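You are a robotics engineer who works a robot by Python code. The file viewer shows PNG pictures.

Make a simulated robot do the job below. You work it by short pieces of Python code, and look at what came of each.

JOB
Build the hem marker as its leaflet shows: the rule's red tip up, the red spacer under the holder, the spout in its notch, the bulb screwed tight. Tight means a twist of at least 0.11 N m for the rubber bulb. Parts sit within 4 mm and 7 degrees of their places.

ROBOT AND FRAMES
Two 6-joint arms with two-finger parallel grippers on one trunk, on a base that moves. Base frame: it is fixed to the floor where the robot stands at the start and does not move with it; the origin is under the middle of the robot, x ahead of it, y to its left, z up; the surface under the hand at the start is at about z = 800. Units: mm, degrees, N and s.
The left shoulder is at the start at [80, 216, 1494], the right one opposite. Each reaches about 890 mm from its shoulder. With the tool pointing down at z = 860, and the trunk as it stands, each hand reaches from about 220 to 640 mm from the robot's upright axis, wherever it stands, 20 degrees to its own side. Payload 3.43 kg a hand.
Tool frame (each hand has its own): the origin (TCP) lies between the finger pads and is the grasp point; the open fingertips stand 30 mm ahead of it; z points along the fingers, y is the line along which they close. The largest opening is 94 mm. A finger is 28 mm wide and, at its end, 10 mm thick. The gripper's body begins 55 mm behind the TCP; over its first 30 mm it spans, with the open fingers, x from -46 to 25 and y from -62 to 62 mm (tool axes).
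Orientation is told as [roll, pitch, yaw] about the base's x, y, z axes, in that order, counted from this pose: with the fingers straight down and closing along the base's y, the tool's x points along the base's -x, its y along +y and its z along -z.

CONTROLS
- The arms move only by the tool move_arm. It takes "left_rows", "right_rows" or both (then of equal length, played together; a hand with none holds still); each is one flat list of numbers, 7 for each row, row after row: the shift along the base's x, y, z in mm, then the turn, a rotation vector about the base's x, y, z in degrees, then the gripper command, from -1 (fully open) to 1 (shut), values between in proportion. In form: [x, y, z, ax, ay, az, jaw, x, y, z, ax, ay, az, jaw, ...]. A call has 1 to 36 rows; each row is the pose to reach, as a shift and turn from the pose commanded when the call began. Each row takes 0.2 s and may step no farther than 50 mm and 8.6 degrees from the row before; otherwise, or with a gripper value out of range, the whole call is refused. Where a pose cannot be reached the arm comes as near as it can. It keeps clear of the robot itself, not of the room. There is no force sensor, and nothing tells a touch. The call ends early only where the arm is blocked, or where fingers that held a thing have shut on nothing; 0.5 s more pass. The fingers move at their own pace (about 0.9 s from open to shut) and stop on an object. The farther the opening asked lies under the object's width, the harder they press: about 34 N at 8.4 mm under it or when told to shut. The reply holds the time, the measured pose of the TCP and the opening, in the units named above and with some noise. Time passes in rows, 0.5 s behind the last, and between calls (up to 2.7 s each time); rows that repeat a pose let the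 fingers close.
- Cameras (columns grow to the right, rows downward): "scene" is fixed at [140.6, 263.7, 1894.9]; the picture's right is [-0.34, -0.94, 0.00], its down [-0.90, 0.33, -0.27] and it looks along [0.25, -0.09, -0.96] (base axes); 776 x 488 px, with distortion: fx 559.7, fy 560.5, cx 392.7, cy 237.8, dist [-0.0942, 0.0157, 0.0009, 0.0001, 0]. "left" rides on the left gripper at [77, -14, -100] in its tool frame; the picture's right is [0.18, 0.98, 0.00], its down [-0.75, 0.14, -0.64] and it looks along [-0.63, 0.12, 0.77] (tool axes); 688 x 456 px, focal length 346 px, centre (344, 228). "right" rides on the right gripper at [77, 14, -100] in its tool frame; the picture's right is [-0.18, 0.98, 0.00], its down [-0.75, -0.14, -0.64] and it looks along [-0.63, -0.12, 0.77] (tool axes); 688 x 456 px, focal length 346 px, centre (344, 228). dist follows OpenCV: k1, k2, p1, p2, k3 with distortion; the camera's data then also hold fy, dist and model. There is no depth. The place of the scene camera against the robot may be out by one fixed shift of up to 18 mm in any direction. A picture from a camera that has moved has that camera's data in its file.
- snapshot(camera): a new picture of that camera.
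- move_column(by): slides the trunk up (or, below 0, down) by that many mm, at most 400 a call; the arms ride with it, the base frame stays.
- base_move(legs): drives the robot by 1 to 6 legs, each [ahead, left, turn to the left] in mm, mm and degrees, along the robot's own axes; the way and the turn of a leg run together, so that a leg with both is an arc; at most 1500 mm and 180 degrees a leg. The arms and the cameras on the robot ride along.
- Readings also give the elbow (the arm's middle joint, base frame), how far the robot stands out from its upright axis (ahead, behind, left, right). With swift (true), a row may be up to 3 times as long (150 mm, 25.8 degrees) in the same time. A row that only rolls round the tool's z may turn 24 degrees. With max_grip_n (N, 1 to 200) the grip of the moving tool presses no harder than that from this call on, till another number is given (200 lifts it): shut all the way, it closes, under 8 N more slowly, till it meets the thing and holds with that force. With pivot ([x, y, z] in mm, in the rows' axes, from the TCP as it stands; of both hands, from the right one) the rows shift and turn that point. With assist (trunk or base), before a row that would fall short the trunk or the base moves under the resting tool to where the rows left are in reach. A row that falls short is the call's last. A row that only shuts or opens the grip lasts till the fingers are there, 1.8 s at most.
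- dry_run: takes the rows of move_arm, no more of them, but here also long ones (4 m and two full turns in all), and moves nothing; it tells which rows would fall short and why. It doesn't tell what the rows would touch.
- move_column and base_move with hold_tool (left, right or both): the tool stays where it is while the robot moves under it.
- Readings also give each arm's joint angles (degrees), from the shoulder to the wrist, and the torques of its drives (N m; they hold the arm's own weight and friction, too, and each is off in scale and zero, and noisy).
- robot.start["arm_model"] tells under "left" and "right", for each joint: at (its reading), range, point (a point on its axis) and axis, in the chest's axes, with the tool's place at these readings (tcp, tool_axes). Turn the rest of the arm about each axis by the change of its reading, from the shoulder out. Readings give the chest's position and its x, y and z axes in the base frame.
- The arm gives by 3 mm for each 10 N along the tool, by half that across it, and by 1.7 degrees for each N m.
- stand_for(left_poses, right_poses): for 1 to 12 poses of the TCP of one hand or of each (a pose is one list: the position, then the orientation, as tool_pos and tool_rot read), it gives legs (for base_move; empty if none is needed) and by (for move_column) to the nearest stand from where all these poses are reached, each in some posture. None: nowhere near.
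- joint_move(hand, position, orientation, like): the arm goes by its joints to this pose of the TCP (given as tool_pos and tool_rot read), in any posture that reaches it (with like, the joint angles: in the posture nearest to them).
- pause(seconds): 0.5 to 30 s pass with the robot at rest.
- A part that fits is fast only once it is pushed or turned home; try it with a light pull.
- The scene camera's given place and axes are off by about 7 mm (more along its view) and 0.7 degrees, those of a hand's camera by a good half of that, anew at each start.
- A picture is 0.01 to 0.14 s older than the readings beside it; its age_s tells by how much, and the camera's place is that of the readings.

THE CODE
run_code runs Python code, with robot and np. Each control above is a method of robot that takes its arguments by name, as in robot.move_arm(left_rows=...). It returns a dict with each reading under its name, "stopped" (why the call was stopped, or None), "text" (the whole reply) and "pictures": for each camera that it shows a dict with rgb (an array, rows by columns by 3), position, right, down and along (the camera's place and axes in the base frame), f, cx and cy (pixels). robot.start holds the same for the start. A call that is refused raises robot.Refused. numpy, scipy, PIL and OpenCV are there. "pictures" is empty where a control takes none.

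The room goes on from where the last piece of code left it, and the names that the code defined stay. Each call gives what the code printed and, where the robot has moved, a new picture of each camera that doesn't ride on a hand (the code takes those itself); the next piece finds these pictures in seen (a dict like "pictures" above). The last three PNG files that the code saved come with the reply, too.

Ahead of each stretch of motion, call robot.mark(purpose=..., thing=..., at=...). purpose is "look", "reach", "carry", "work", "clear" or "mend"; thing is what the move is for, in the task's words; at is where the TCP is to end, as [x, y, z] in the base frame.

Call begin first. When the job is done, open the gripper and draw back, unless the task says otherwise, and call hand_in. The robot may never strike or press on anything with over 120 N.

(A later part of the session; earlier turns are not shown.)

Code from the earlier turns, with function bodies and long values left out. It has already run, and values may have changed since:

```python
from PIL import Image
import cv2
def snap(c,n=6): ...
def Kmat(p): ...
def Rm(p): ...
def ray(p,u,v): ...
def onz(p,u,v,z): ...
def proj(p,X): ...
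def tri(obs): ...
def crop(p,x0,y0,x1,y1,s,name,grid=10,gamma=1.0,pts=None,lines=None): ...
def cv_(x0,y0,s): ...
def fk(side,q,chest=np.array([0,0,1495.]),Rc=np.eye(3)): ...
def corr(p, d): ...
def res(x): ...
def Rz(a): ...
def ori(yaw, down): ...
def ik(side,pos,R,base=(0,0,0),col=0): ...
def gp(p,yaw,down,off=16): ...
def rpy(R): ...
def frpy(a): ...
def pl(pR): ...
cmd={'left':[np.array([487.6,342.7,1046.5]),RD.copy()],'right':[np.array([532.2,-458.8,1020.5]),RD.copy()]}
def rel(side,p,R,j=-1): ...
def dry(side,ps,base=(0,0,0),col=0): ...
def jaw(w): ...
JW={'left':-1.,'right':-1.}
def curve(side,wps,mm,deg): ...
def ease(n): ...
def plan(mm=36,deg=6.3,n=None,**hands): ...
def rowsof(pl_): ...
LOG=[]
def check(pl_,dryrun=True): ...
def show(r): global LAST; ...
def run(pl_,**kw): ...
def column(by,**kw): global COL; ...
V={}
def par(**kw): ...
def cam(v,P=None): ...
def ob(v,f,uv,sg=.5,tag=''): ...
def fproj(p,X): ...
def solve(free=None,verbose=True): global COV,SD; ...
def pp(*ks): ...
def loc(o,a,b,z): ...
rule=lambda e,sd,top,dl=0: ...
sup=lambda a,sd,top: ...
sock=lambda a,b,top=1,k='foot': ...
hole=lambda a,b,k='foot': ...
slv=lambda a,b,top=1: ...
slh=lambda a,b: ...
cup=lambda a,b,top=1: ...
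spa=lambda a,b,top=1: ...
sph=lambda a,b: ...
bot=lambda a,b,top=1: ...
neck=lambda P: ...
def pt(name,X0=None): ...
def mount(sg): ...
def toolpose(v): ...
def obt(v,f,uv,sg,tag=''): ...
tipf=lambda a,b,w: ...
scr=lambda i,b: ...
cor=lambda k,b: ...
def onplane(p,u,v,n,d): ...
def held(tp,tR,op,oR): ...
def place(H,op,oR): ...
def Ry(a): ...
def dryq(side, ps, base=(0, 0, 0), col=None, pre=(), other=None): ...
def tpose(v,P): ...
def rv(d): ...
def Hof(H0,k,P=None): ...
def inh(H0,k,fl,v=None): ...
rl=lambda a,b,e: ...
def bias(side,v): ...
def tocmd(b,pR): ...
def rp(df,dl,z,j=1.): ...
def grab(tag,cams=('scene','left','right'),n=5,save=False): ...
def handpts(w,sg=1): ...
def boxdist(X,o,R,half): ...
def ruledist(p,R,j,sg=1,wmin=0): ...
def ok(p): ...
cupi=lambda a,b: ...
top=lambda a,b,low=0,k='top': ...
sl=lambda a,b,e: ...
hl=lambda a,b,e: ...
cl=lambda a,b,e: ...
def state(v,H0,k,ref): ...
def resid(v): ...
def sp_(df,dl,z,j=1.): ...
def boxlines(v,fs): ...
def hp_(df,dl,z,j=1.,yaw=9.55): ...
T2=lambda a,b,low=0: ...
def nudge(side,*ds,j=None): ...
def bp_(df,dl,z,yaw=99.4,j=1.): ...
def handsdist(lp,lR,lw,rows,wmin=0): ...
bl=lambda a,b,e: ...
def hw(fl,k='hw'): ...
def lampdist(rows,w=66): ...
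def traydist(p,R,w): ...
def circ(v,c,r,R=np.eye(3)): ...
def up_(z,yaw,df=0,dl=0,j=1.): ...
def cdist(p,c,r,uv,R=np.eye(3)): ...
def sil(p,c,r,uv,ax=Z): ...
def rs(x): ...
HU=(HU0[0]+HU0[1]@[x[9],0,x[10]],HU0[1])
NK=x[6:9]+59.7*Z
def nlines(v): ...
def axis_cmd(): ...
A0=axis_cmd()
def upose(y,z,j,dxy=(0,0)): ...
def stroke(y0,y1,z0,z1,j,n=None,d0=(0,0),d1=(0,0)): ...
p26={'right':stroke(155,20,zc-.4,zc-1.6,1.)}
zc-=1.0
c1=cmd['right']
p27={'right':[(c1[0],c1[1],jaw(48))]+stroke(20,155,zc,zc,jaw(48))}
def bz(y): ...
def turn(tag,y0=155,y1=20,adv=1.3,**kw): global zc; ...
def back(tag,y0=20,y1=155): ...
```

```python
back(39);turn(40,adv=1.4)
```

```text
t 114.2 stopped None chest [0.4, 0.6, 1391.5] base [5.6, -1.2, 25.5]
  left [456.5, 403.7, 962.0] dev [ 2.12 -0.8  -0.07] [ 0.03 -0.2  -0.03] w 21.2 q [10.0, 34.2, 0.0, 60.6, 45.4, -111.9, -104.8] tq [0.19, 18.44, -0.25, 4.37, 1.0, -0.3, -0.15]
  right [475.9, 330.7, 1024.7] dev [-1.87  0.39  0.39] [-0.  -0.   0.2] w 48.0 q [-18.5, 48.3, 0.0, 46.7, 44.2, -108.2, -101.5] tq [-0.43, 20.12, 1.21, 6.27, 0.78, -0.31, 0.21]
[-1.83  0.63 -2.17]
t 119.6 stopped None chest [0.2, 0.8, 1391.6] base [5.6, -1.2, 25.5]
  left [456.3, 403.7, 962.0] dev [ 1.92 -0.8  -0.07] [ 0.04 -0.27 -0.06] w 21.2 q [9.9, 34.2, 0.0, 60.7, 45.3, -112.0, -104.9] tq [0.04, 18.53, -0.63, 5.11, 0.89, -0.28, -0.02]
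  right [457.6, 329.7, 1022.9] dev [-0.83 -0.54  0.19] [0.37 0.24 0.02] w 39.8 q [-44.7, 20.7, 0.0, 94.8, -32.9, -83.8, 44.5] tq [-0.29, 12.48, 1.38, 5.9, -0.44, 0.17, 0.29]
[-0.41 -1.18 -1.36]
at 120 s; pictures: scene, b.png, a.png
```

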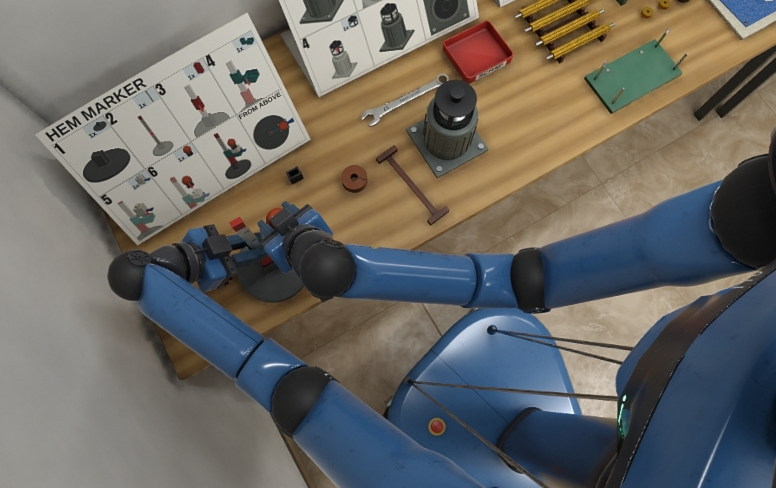

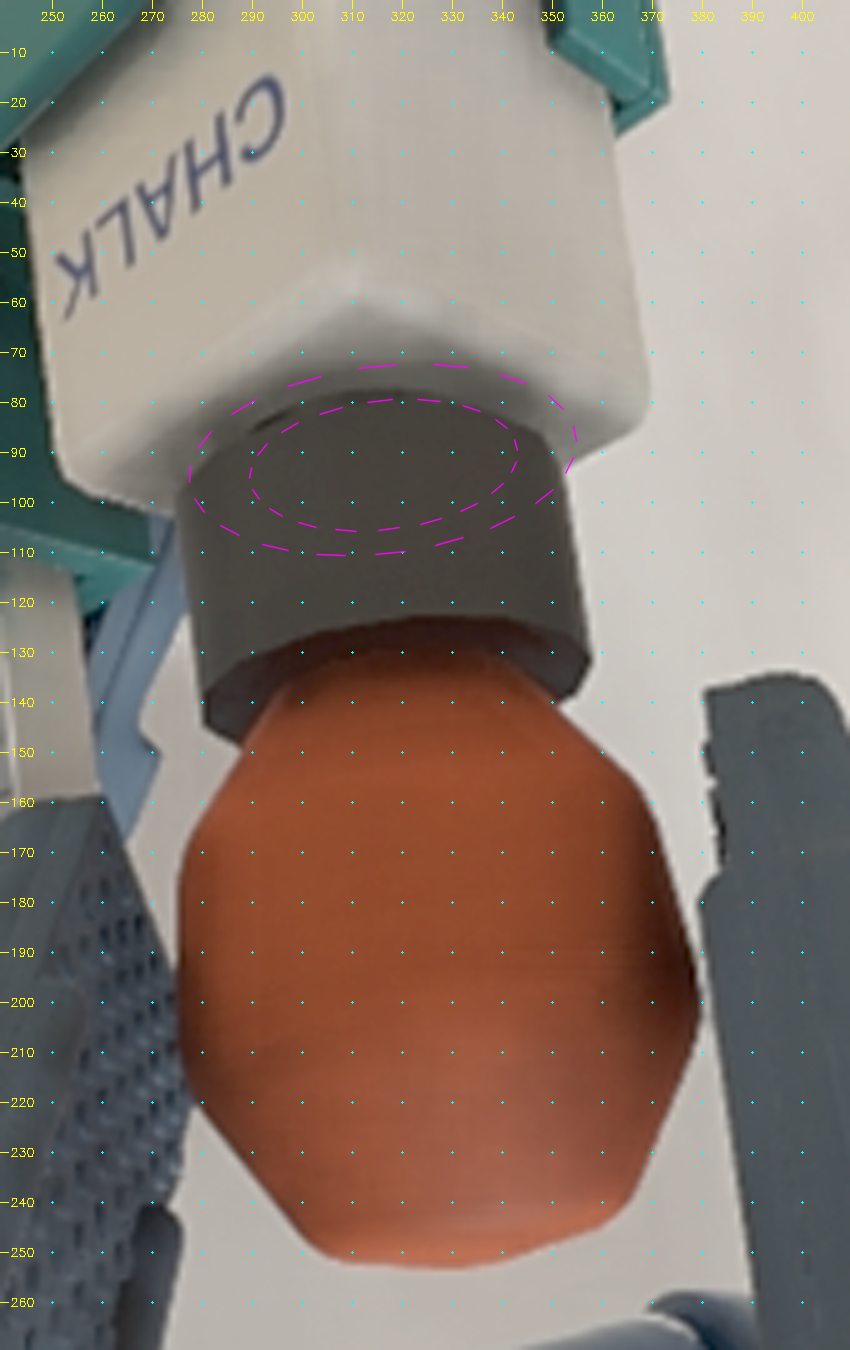

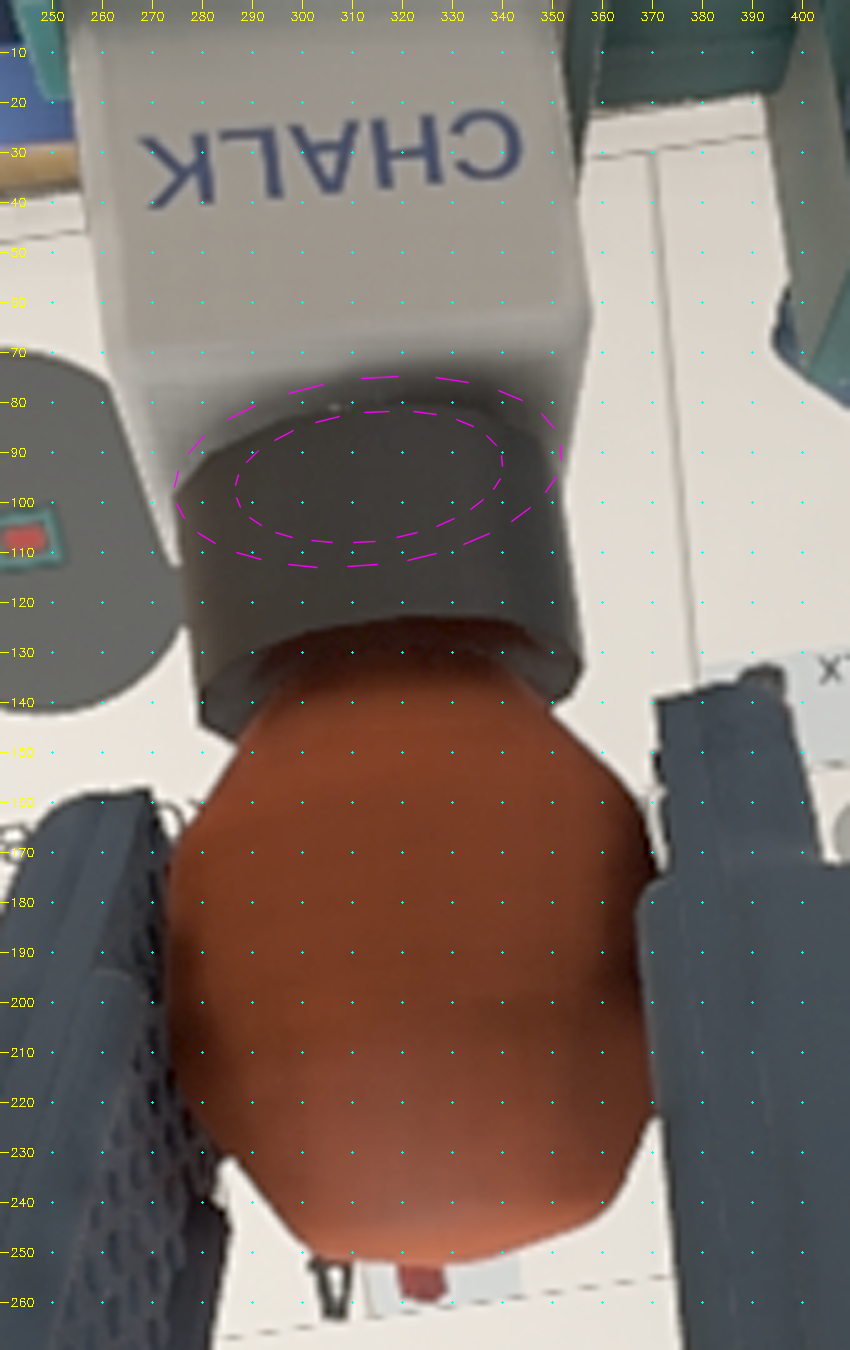

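```python
back(41);turn(42,adv=1.35,max_grip_n=8)
def lshift(a,b):
    # far background shift in the left camera -> its turn about the vertical
    A=cv2.cvtColor(V[a]['rgb'],cv2.COLOR_RGB2GRAY).astype(np.float32)[95:250,0:225];B_=cv2.cvtColor(V[b]['rgb'],cv2.COLOR_RGB2GRAY).astype(np.float32)[95:250,0:225]
    A=A[:110];B_=B_[:110]
    W=np.eye(2,3,dtype=np.float32);cc,W=cv2.findTransformECC(A,B_,W,cv2.MOTION_TRANSLATION,(3,100,1e-6));return W[:,2],round(cc,3)
for t in range(35,43): print(t,lshift('L34','L%d'%t))
```

```text
t 124.6 stopped None chest [0.3, 0.6, 1391.6] base [5.6, -1.2, 25.5]
  left [456.4, 403.7, 962.0] dev [ 2.02 -0.8  -0.07] [-0.05 -0.28 -0.06] w 21.2 q [9.9, 34.2, 0.0, 60.7, 45.3, -111.9, -104.8] tq [0.09, 18.21, -0.51, 4.63, 1.24, -0.31, -0.06]
  right [477.8, 329.6, 1023.0] dev [ 0.03 -0.71  0.09] [-0.11 -0.06 -0.03] w 47.7 q [-18.4, 48.7, 0.0, 45.6, 43.9, -107.9, -102.0] tq [-0.23, 20.29, 1.47, 6.08, 0.85, -0.19, 0.28]
[ 0.17 -1.11 -1.67]
t 129.7 stopped None chest [0.4, 0.9, 1391.6] base [5.6, -1.2, 25.5]
  left [456.4, 403.4, 961.9] dev [ 2.02 -1.1  -0.17] [-0.36 -0.27 -0.03] w 21.2 q [10.0, 34.2, 0.0, 60.5, 45.6, -112.0, -104.9] tq [0.85, 19.24, -1.06, 4.28, 0.6, -0.25, -0.08]
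  right [457.4, 329.0, 1022.1] dev [-1.03 -1.24  0.74] [0.3  0.21 0.25] w 39.9 q [-44.7, 20.6, 0.0, 94.6, -32.9, -83.6, 44.6] tq [-0.19, 14.27, 1.28, 6.71, -1.0, 0.18, 0.15]
[-0.81 -0.29 -0.44]
35 (array([ 0.21, -1.18], dtype=float32), 0.997)
36 (array([-0.8 , -1.04], dtype=float32), 0.998)
37 (array([-0.25, -1.54], dtype=float32), 0.998)
38 (array([ 0.05, -0.61], dtype=float32), 0.998)
39 (array([-0.25, -1.77], dtype=float32), 0.997)
40 (array([ 0.35, -1.08], dtype=float32), 0.996)
41 (array([-0.36, -1.32], dtype=float32), 0.995)
42 (array([ 0.28, -3.1 ], dtype=float32), 0.995)
at 130 s; pictures: scene, b.png, a.png
```

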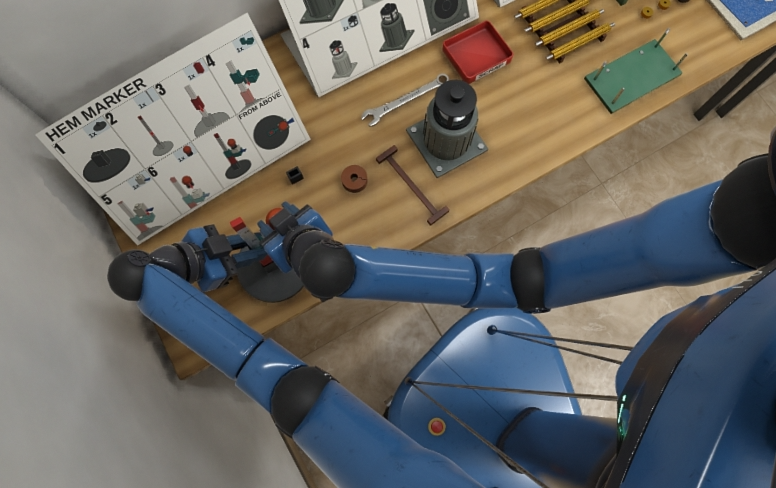

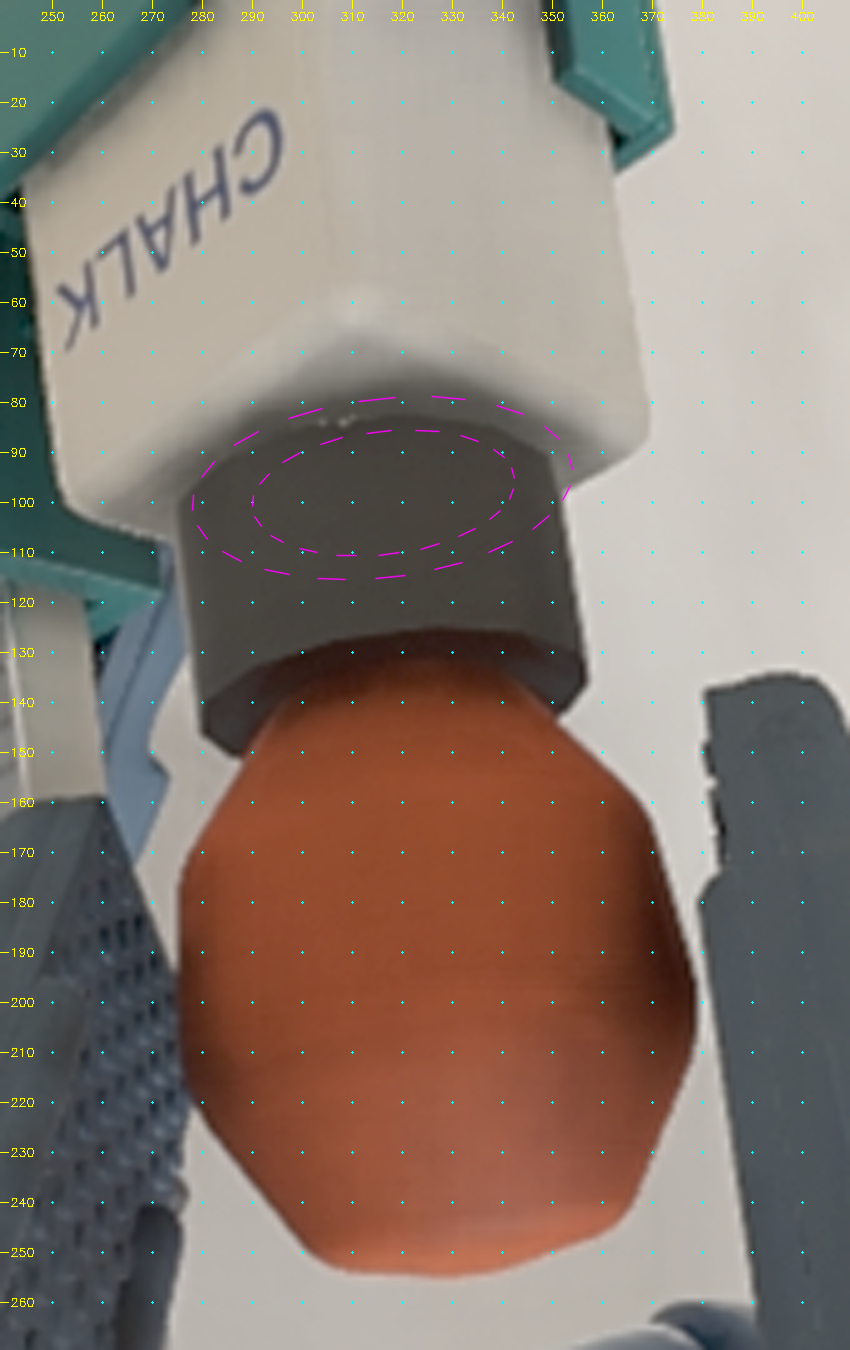

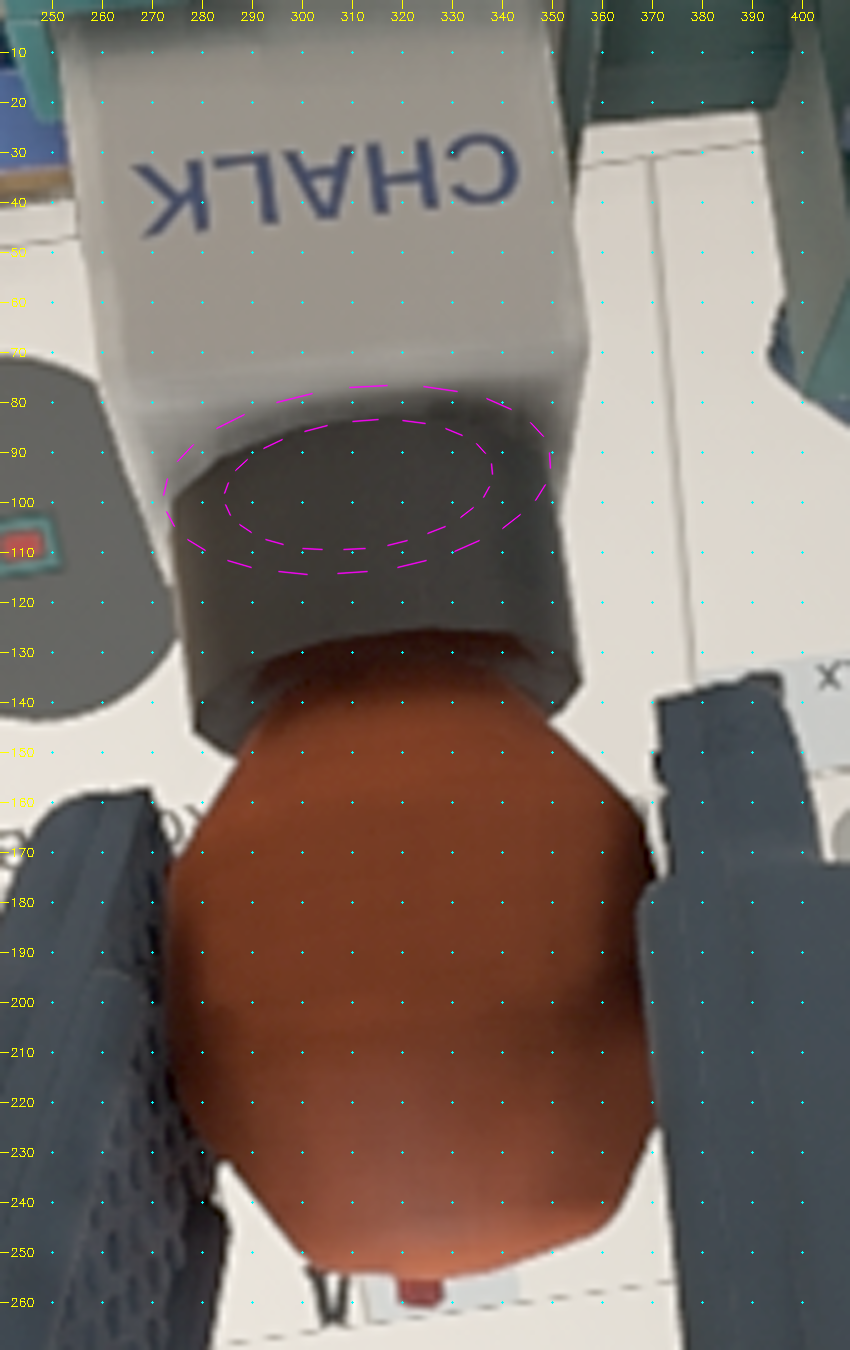

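```python
import inspect
print([k for k in V if k[1:] in ('34','35','36','37','38','39','40','41','42')])
grab(43)
crop(V['R43'],240,0,410,270,5,'a.png',gamma=.6,lines=nlines('R43'))
Image.fromarray(cv2.resize(V['L43']['rgb'],None,fx=2,fy=2,interpolation=cv2.INTER_CUBIC)).save('b.png')
Image.fromarray(cv2.resize(V['R43']['rgb'],None,fx=2,fy=2,interpolation=cv2.INTER_CUBIC)).save('c.png')
print(LAST['text'] if 'text' in LAST else LAST.keys())
```

```text
['S34', 'L34', 'R34', 'S35', 'L35', 'R35', 'S36', 'L36', 'R36', 'S37', 'L37', 'R37', 'S38', 'L38', 'R38', 'S39', 'L39', 'R39', 'S40', 'L40', 'R40', 'S41', 'L41', 'R41', 'S42', 'L42', 'R42']
t: 129.7
left_tool_pos: [456.4, 403.4, 961.9]
left_tool_rot: [0.3, -47.5, -80.6]
left_gripper_width: 21.2
left_joint angles: [10.0, 34.2, 0.0, 60.5, 45.6, -112.0, -104.9]
left_joint torques: [0.85, 19.24, -1.06, 4.28, 0.6, -0.25, -0.08]
left_elbow: [167.1, 364.6, 1110.8]
right_tool_pos: [457.4, 329.0, 1022.1]
right_tool_rot: [0.5, -44.9, 19.9]
right_gripper_width: 39.9
right_joint angles: [-44.7, 20.6, 0.0, 94.6, -32.9, -83.6, 44.6]
right_joint torques: [-0.19, 14.27, 1.28, 6.71, -1.0, 0.18, 0.15]
right_elbow: [220.0, -5.4, 1066.3]
right joints allow a turn about the tool's z of: [120.0, -210.0]
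trunk travel left (down, up): [-723.0, 117.0]
robot x, y, heading: [5.6, -1.2, 25.5]
stands out: [673.0, 384.0, 369.0, 365.0]
chest position: [0.4, 0.9, 1391.6]
chest axes: [[0.9016, 0.4326, -0.0006], [-0.4326, 0.9016, -0.0003], [0.0004, 0.0006, 1.0]]
at 130 s; pictures: a.png, b.png, c.png
```

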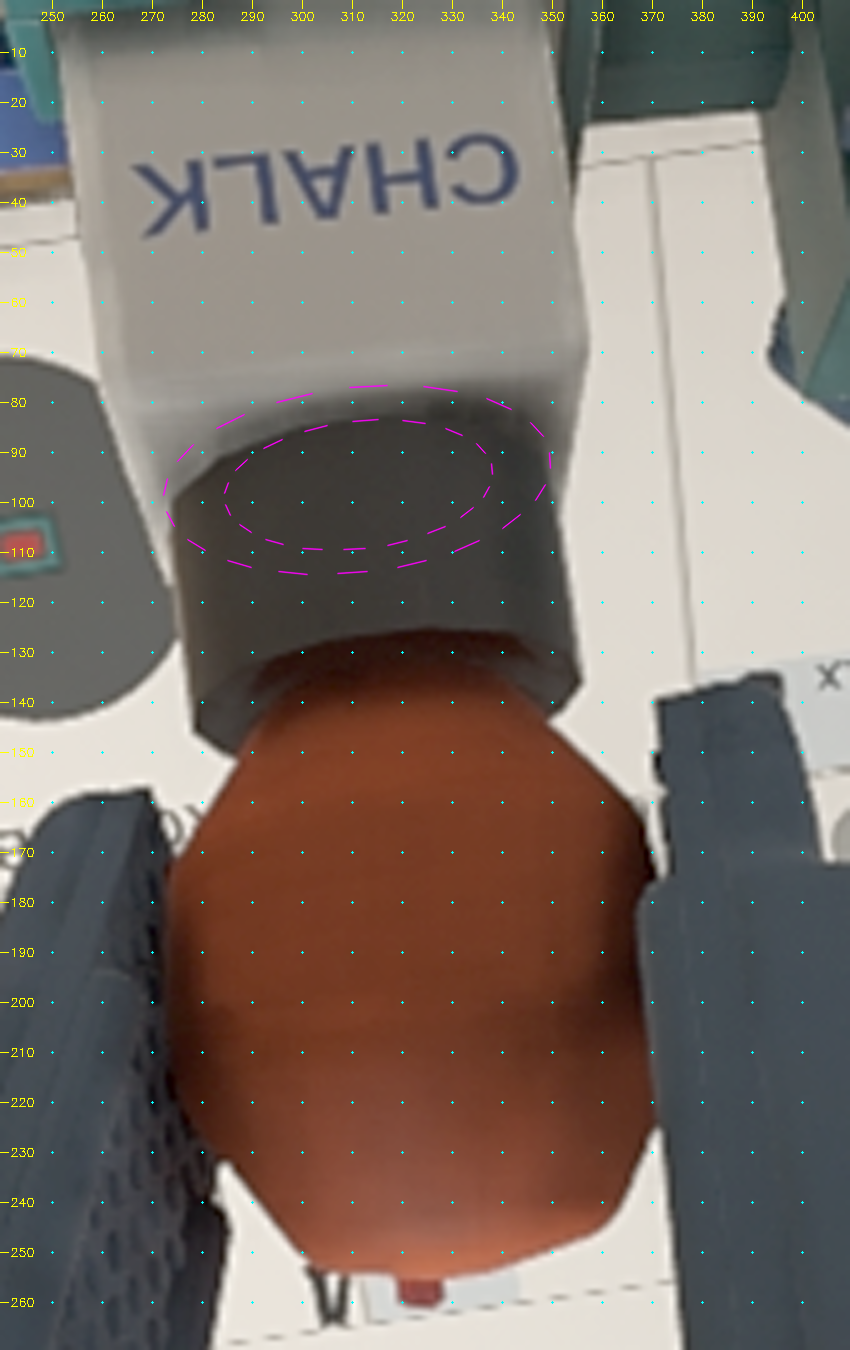

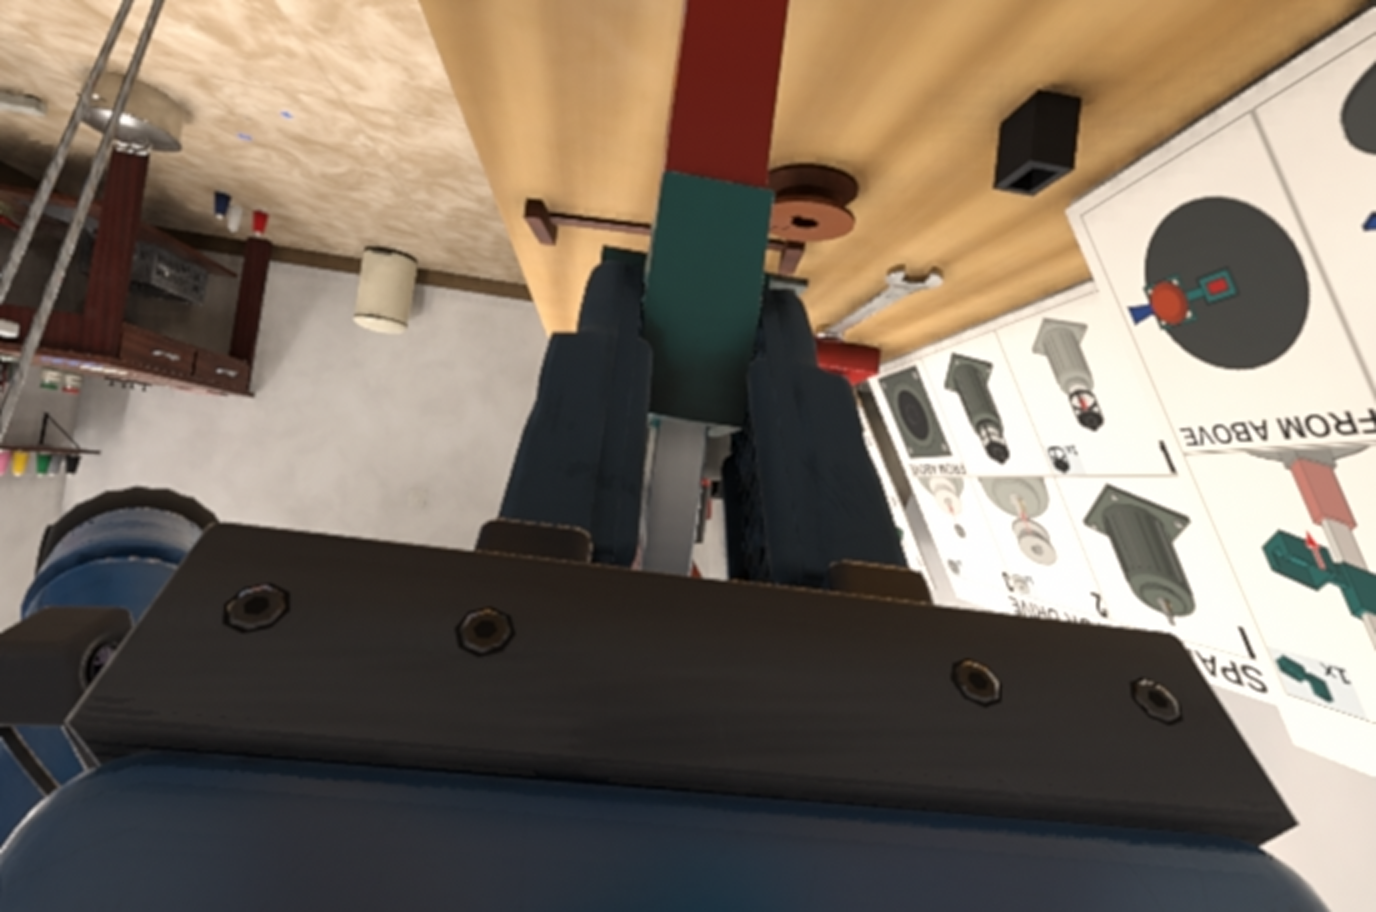

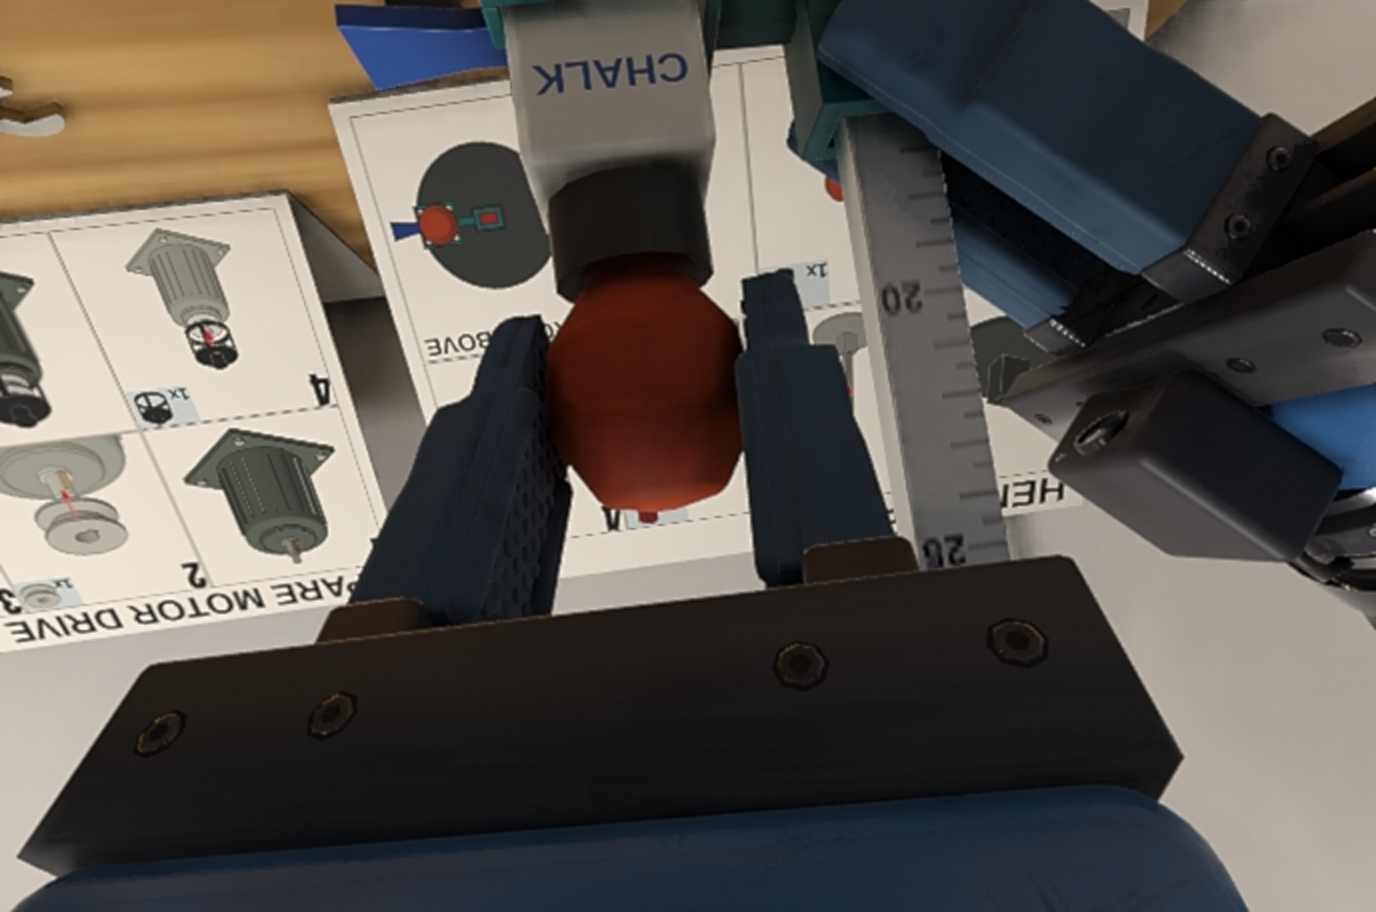

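```python
for r,c in LOG[-11:]:
    print(r['t'],'R',r['right_tool_rot'],r['right_gripper_width'],np.round(np.array(r['right_tool_pos'])-c['right'][0],1),r['right_joint torques'],'| L',r['left_tool_rot'],r['left_tool_pos'],r['left_joint torques'])
ims=[]
for t in (35,36,37,38,39,40,41,42):
    v=V['R%d'%t]; print(t, np.round(v['cmd'][0],1), v['w'])
    ims.append(crop(v,240,0,410,270,2,'tmp.png',gamma=.6,grid=0))
Image.fromarray(np.vstack([np.hstack(ims[:4]),np.hstack(ims[4:])])).save('a.png')
```

```text
84.3 R [-0.3, -44.9, 30.4] 61.5 [-2.3 -0.9  1.5] [-0.4, 9.3, 1.1, 7.19, 0.65, 0.34, 0.28] | L [0.1, -46.8, -80.4] [456.1, 403.3, 962.2] [0.22, 18.86, -0.48, 4.57, 1.21, -0.35, -0.06]
87.5 R [0.0, -45.0, 30.3] 39.8 [ 0.3 -0.8 -1.2] [-0.68, 9.73, 1.09, 7.14, 0.55, 0.38, 0.26] | L [0.2, -46.8, -80.5] [456.1, 403.3, 962.2] [0.21, 18.5, -0.26, 4.3, 1.19, -0.4, -0.08]
93.5 R [0.0, -45.1, 155.0] 39.8 [ 0.1  0.4 -0.7] [-0.57, 21.02, 1.48, 6.1, 0.72, -0.21, 0.22] | L [0.1, -46.8, -80.4] [456.2, 403.3, 962.1] [0.26, 18.02, -0.7, 4.85, 1.06, -0.33, 0.0]
94.7 R [0.0, -45.3, 155.2] 39.9 [-1.5 -0.4  0.3] [0.07, 19.46, 1.27, 4.98, 0.36, -0.07, 0.21] | L [0.3, -46.8, -80.5] [456.1, 403.6, 962.0] [0.22, 19.24, -0.41, 4.27, 1.15, -0.16, -0.19]
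98.9 R [0.2, -45.1, 20.0] 39.9 [-2.1 -0.6  1.3] [-1.48, 13.81, 1.19, 4.97, -0.25, 0.5, 0.33] | L [0.1, -46.9, -80.4] [456.3, 403.7, 962.1] [0.07, 18.79, -0.65, 5.2, 1.42, -0.4, -0.21]
103.8 R [0.2, -44.9, 155.0] 47.7 [-2.1  0.7  0.7] [-0.83, 19.62, 1.56, 5.95, 0.66, -0.35, 0.23] | L [0.4, -47.1, -80.6] [456.4, 403.7, 962.0] [0.33, 18.45, -0.53, 4.39, 1.12, -0.32, -0.15]
109.4 R [0.7, -45.0, 19.5] 39.5 [-0.9 -1.2 -0.3] [-0.69, 13.82, 1.04, 5.18, -0.62, -0.08, 0.18] | L [0.5, -47.0, -80.7] [456.4, 403.1, 962.0] [1.13, 18.03, -0.57, 4.64, 0.92, -0.28, -0.03]
114.2 R [0.0, -45.0, 155.2] 48.0 [-1.9  0.4  0.4] [-0.43, 20.12, 1.21, 6.27, 0.78, -0.31, 0.21] | L [0.3, -47.1, -80.6] [456.5, 403.7, 962.0] [0.19, 18.44, -0.25, 4.37, 1.0, -0.3, -0.15]
119.6 R [0.6, -44.9, 19.6] 39.8 [-0.8 -0.5  0.2] [-0.29, 12.48, 1.38, 5.9, -0.44, 0.17, 0.29] | L [0.4, -47.1, -80.7] [456.3, 403.7, 962.0] [0.04, 18.53, -0.63, 5.11, 0.89, -0.28, -0.02]
124.6 R [0.1, -44.9, 154.9] 47.7 [ 0.  -0.7  0.1] [-0.23, 20.29, 1.47, 6.08, 0.85, -0.19, 0.28] | L [0.4, -47.2, -80.7] [456.4, 403.7, 962.0] [0.09, 18.21, -0.51, 4.63, 1.24, -0.31, -0.06]
129.7 R [0.5, -44.9, 19.9] 39.9 [-1.  -1.2  0.7] [-0.19, 14.27, 1.28, 6.71, -1.0, 0.18, 0.15] | L [0.3, -47.5, -80.6] [456.4, 403.4, 961.9] [0.85, 19.24, -1.06, 4.28, 0.6, -0.25, -0.08]
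35 [ 477.6  329.8 1026.6] 39.9
36 [ 459.   331.4 1025. ] 39.9
37 [ 477.3  329.5 1025.6] 47.7
38 [ 458.4  330.2 1024.1] 39.5
39 [ 477.8  330.3 1024.3] 48.0
40 [ 458.4  330.2 1022.7] 39.8
41 [ 477.8  330.3 1022.9] 47.7
42 [ 458.4  330.2 1021.4] 39.9
at 130 s; pictures: tmp.png, a.png
```

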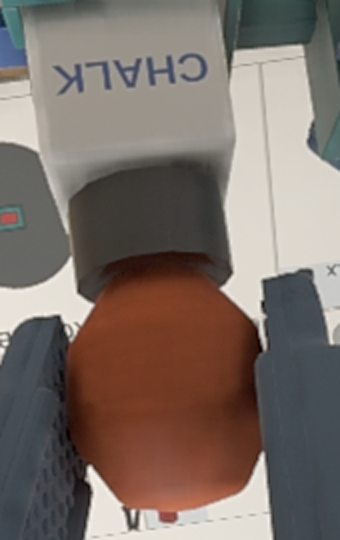

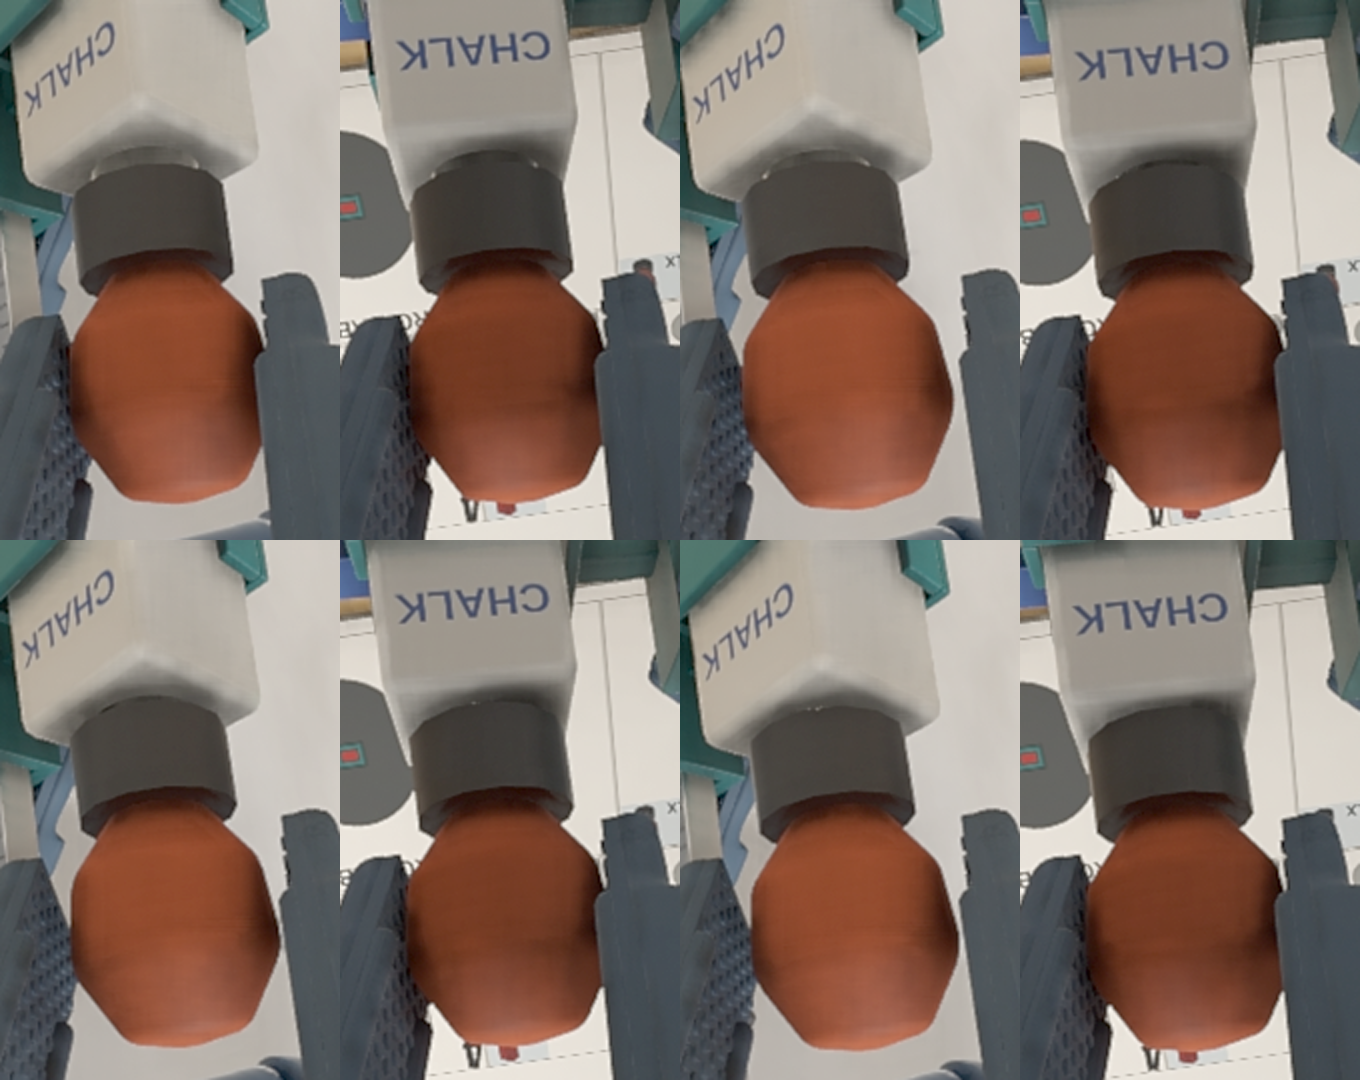

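```python
def collar(v,s=7,lo=10,hi=75):
    im=V[v]['rgb'][70:165,265:370].astype(np.float32)
    im=np.clip((im-lo)/(hi-lo),0,1)**.8*255
    im=cv2.resize(im,None,fx=s,fy=s,interpolation=cv2.INTER_CUBIC).clip(0,255).astype(np.uint8).copy()
    cv2.putText(im,v,(5,20),0,.7,(255,0,255),2);return im
Image.fromarray(np.vstack([np.hstack([collar('R39'),collar('R40')]),np.hstack([collar('R41'),collar('R42')])])).save('a.png')
```

```text
at 130 s; pictures: a.png
```

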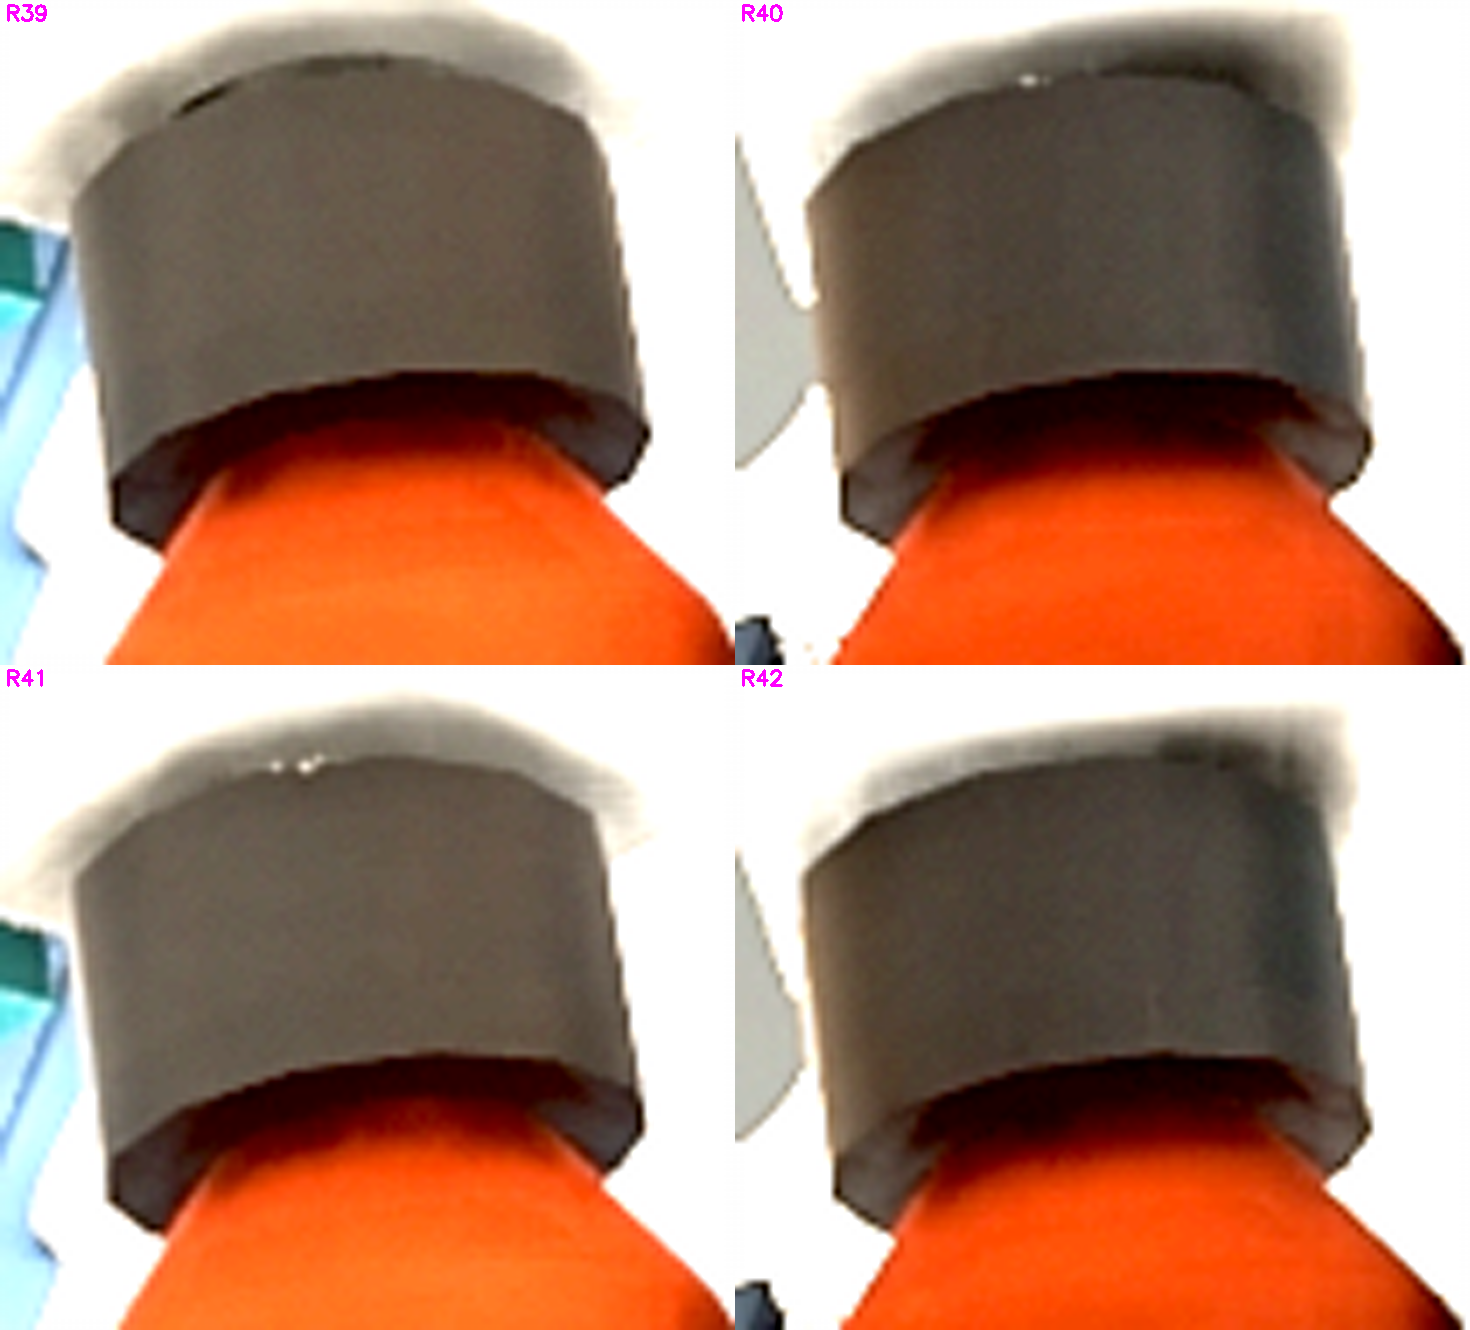

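```python
back(44)
print(lshift('L34','L44'))
```

```text
t 134.7 stopped None chest [0.3, 0.7, 1391.5] base [5.6, -1.2, 25.5]
  left [456.5, 403.7, 962.0] dev [ 2.12 -0.8  -0.07] [-0.06 -0.22 -0.03] w 21.2 q [10.0, 34.2, 0.0, 60.6, 45.4, -111.9, -104.8] tq [0.49, 18.29, -0.58, 4.36, 1.12, -0.23, -0.15]
  right [476.8, 330.2, 1022.2] dev [-0.97 -0.11  0.64] [-0.38 -0.15  0.08] w 48.1 q [-18.5, 48.7, 0.0, 45.7, 43.6, -107.9, -101.9] tq [-0.45, 20.25, 1.21, 6.48, 0.77, -0.31, 0.24]
[-1.4   0.07 -2.3 ]
(array([-0.25, -1.65], dtype=float32), 0.998)
at 135 s; pictures: scene, b.png
```

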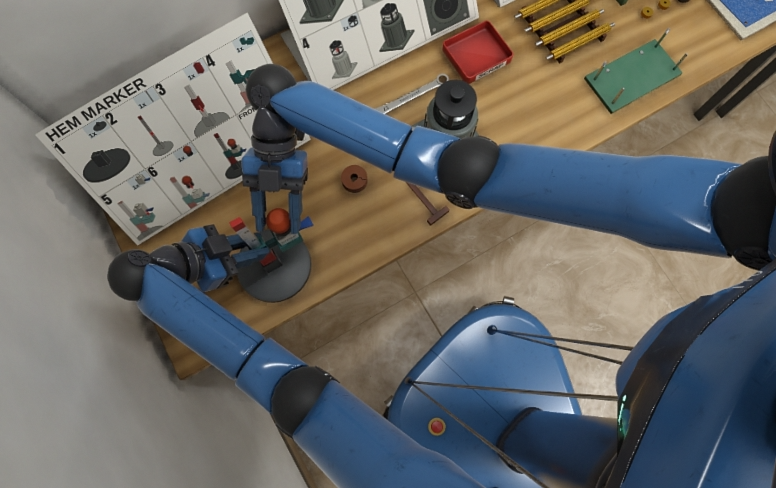

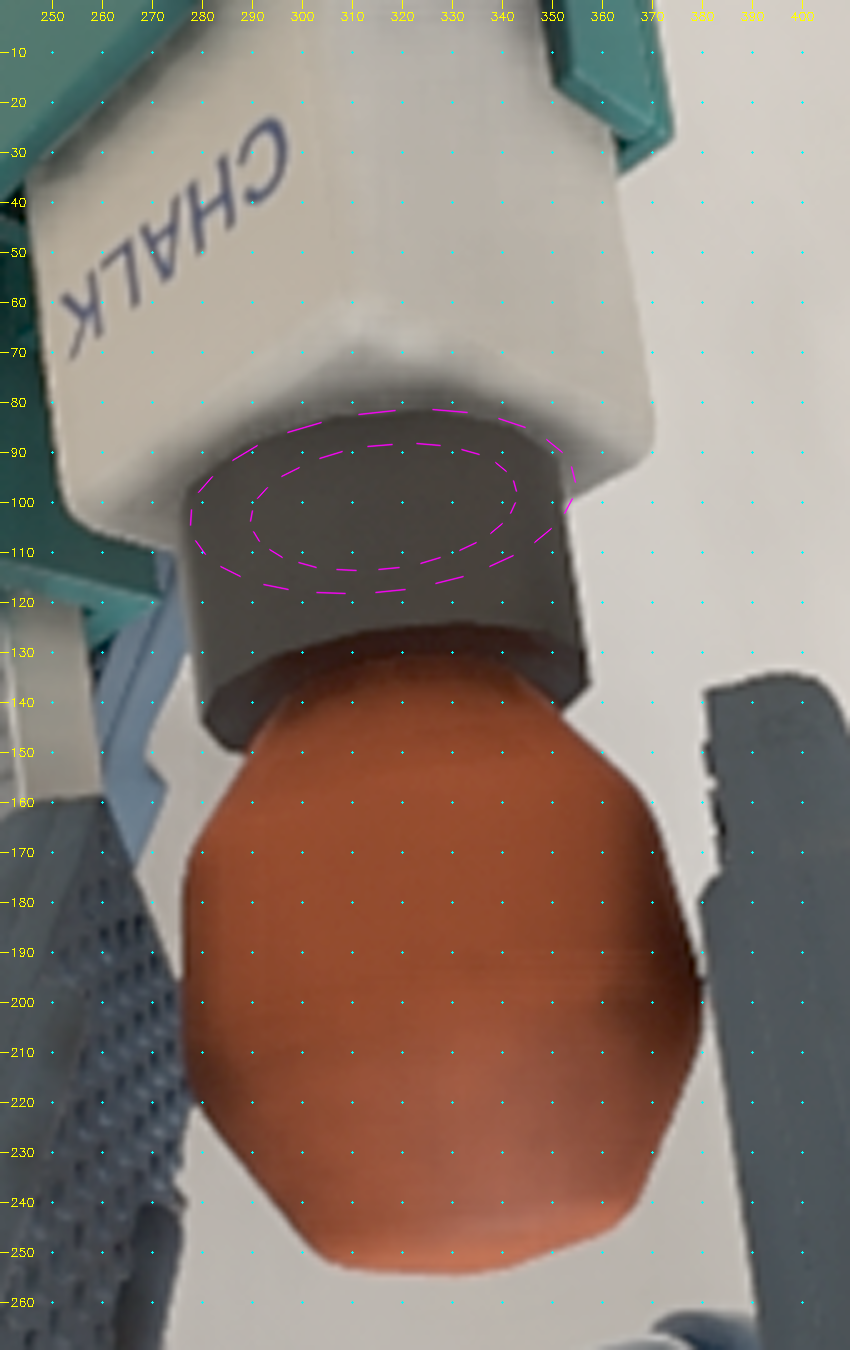

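```python
from scipy.ndimage import gaussian_filter1d, map_coordinates
from scipy.optimize import least_squares
def topedge(v):
    im=V[v]['rgb'].astype(np.float32); g=(im[...,1]*.6+im[...,2]*.25+im[...,0]*.15)
    # collar columns
    row=g[112]; xs=np.where(row[265:370]<45)[0]+265
    xs=xs[(xs>270)]
    x0,x1=xs.min(),xs.max()
    pts=[]
    for x in range(x0+8,x1-2):
        col=g[115:145,x]; d=-np.gradient(gaussian_filter1d(col,.7))
        i=int(np.argmax(d[2:-2]))+2
        # first strong fall
        c=[k for k in range(2,len(d)-2) if d[k]>=d[k-1] and d[k]>=d[k+1] and d[k]>1.5]
        if not c: continue
        i=c[0]; w=np.clip(d[i-2:i+3],0,None); pts.append((x,115+(w*np.arange(i-2,i+3)).sum()/w.sum()))
    return np.array(pts),x0,x1
import io
W=1400;H=150
rowsim=[]
PH={}
for t in (35,36,37,38,39,40,41,42,44):
    v='R%d'%t;p=V[v]
    pts,x0,x1=topedge(v)
    C=np.array(p['position']);D=np.array(p['along'])[None]+((pts[:,0]-p['cx'])/p['f'])[:,None]*np.array(p['right'])[None]+((pts[:,1]-p['cy'])/p['f'])[:,None]*np.array(p['down'])[None]
    zt=p['meas'][0][2]-(1021.4-971.7)+16.5
    P=C+D*((zt-C[2])/D[:,2])[:,None]
    f=lambda q:np.hypot(P[:,0]-q[0],P[:,1]-q[1])-q[2]
    s=least_squares(f,[NK[0],NK[1],15.5],loss='soft_l1',f_scale=.3);q=s.x
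    a=np.degrees(np.arctan2(P[:,1]-q[1],P[:,0]-q[0])); ac=np.degrees(np.arctan2(C[1]-q[1],C[0]-q[0]))
    a=(a-ac+180)%360-180; res=f(q)
    im=np.full((H,W,3),255,np.uint8)
    for g_ in range(-60,61,10): cv2.line(im,(700+g_*10,0),(700+g_*10,H),(220,220,220),1)
    for aa,rr in zip(a,res): cv2.circle(im,(int(700+aa*10),int(H/2-rr*120)),3,(255,0,0),-1)
    cv2.putText(im,v,(5,20),0,.7,(0,0,0),2);rowsim.append(im)
    PH[v]=(a,res);print(v,x0,x1,q.round(1),round(ac,1))
Image.fromarray(np.vstack(rowsim)).save('a.png')
```

```text
R35 278 352 [473.4 338.6  15.8] -34.2
R36 278 352 [463.7 326.4  13.8] -169.1
R37 274 350 [476.3 335.1  15.1] -34.4
R38 277 352 [461.4 322.5  15.2] -169.3
R39 271 354 [478.5 335.5  14.8] -34.0
R40 277 352 [462.1 323.7  15.3] -169.2
R41 271 353 [476.8 336.4  15.2] -34.1
R42 275 351 [463.  324.9  13.7] -169.1
R44 278 353 [478.4 335.   14.9] -33.8
at 135 s; pictures: a.png
```

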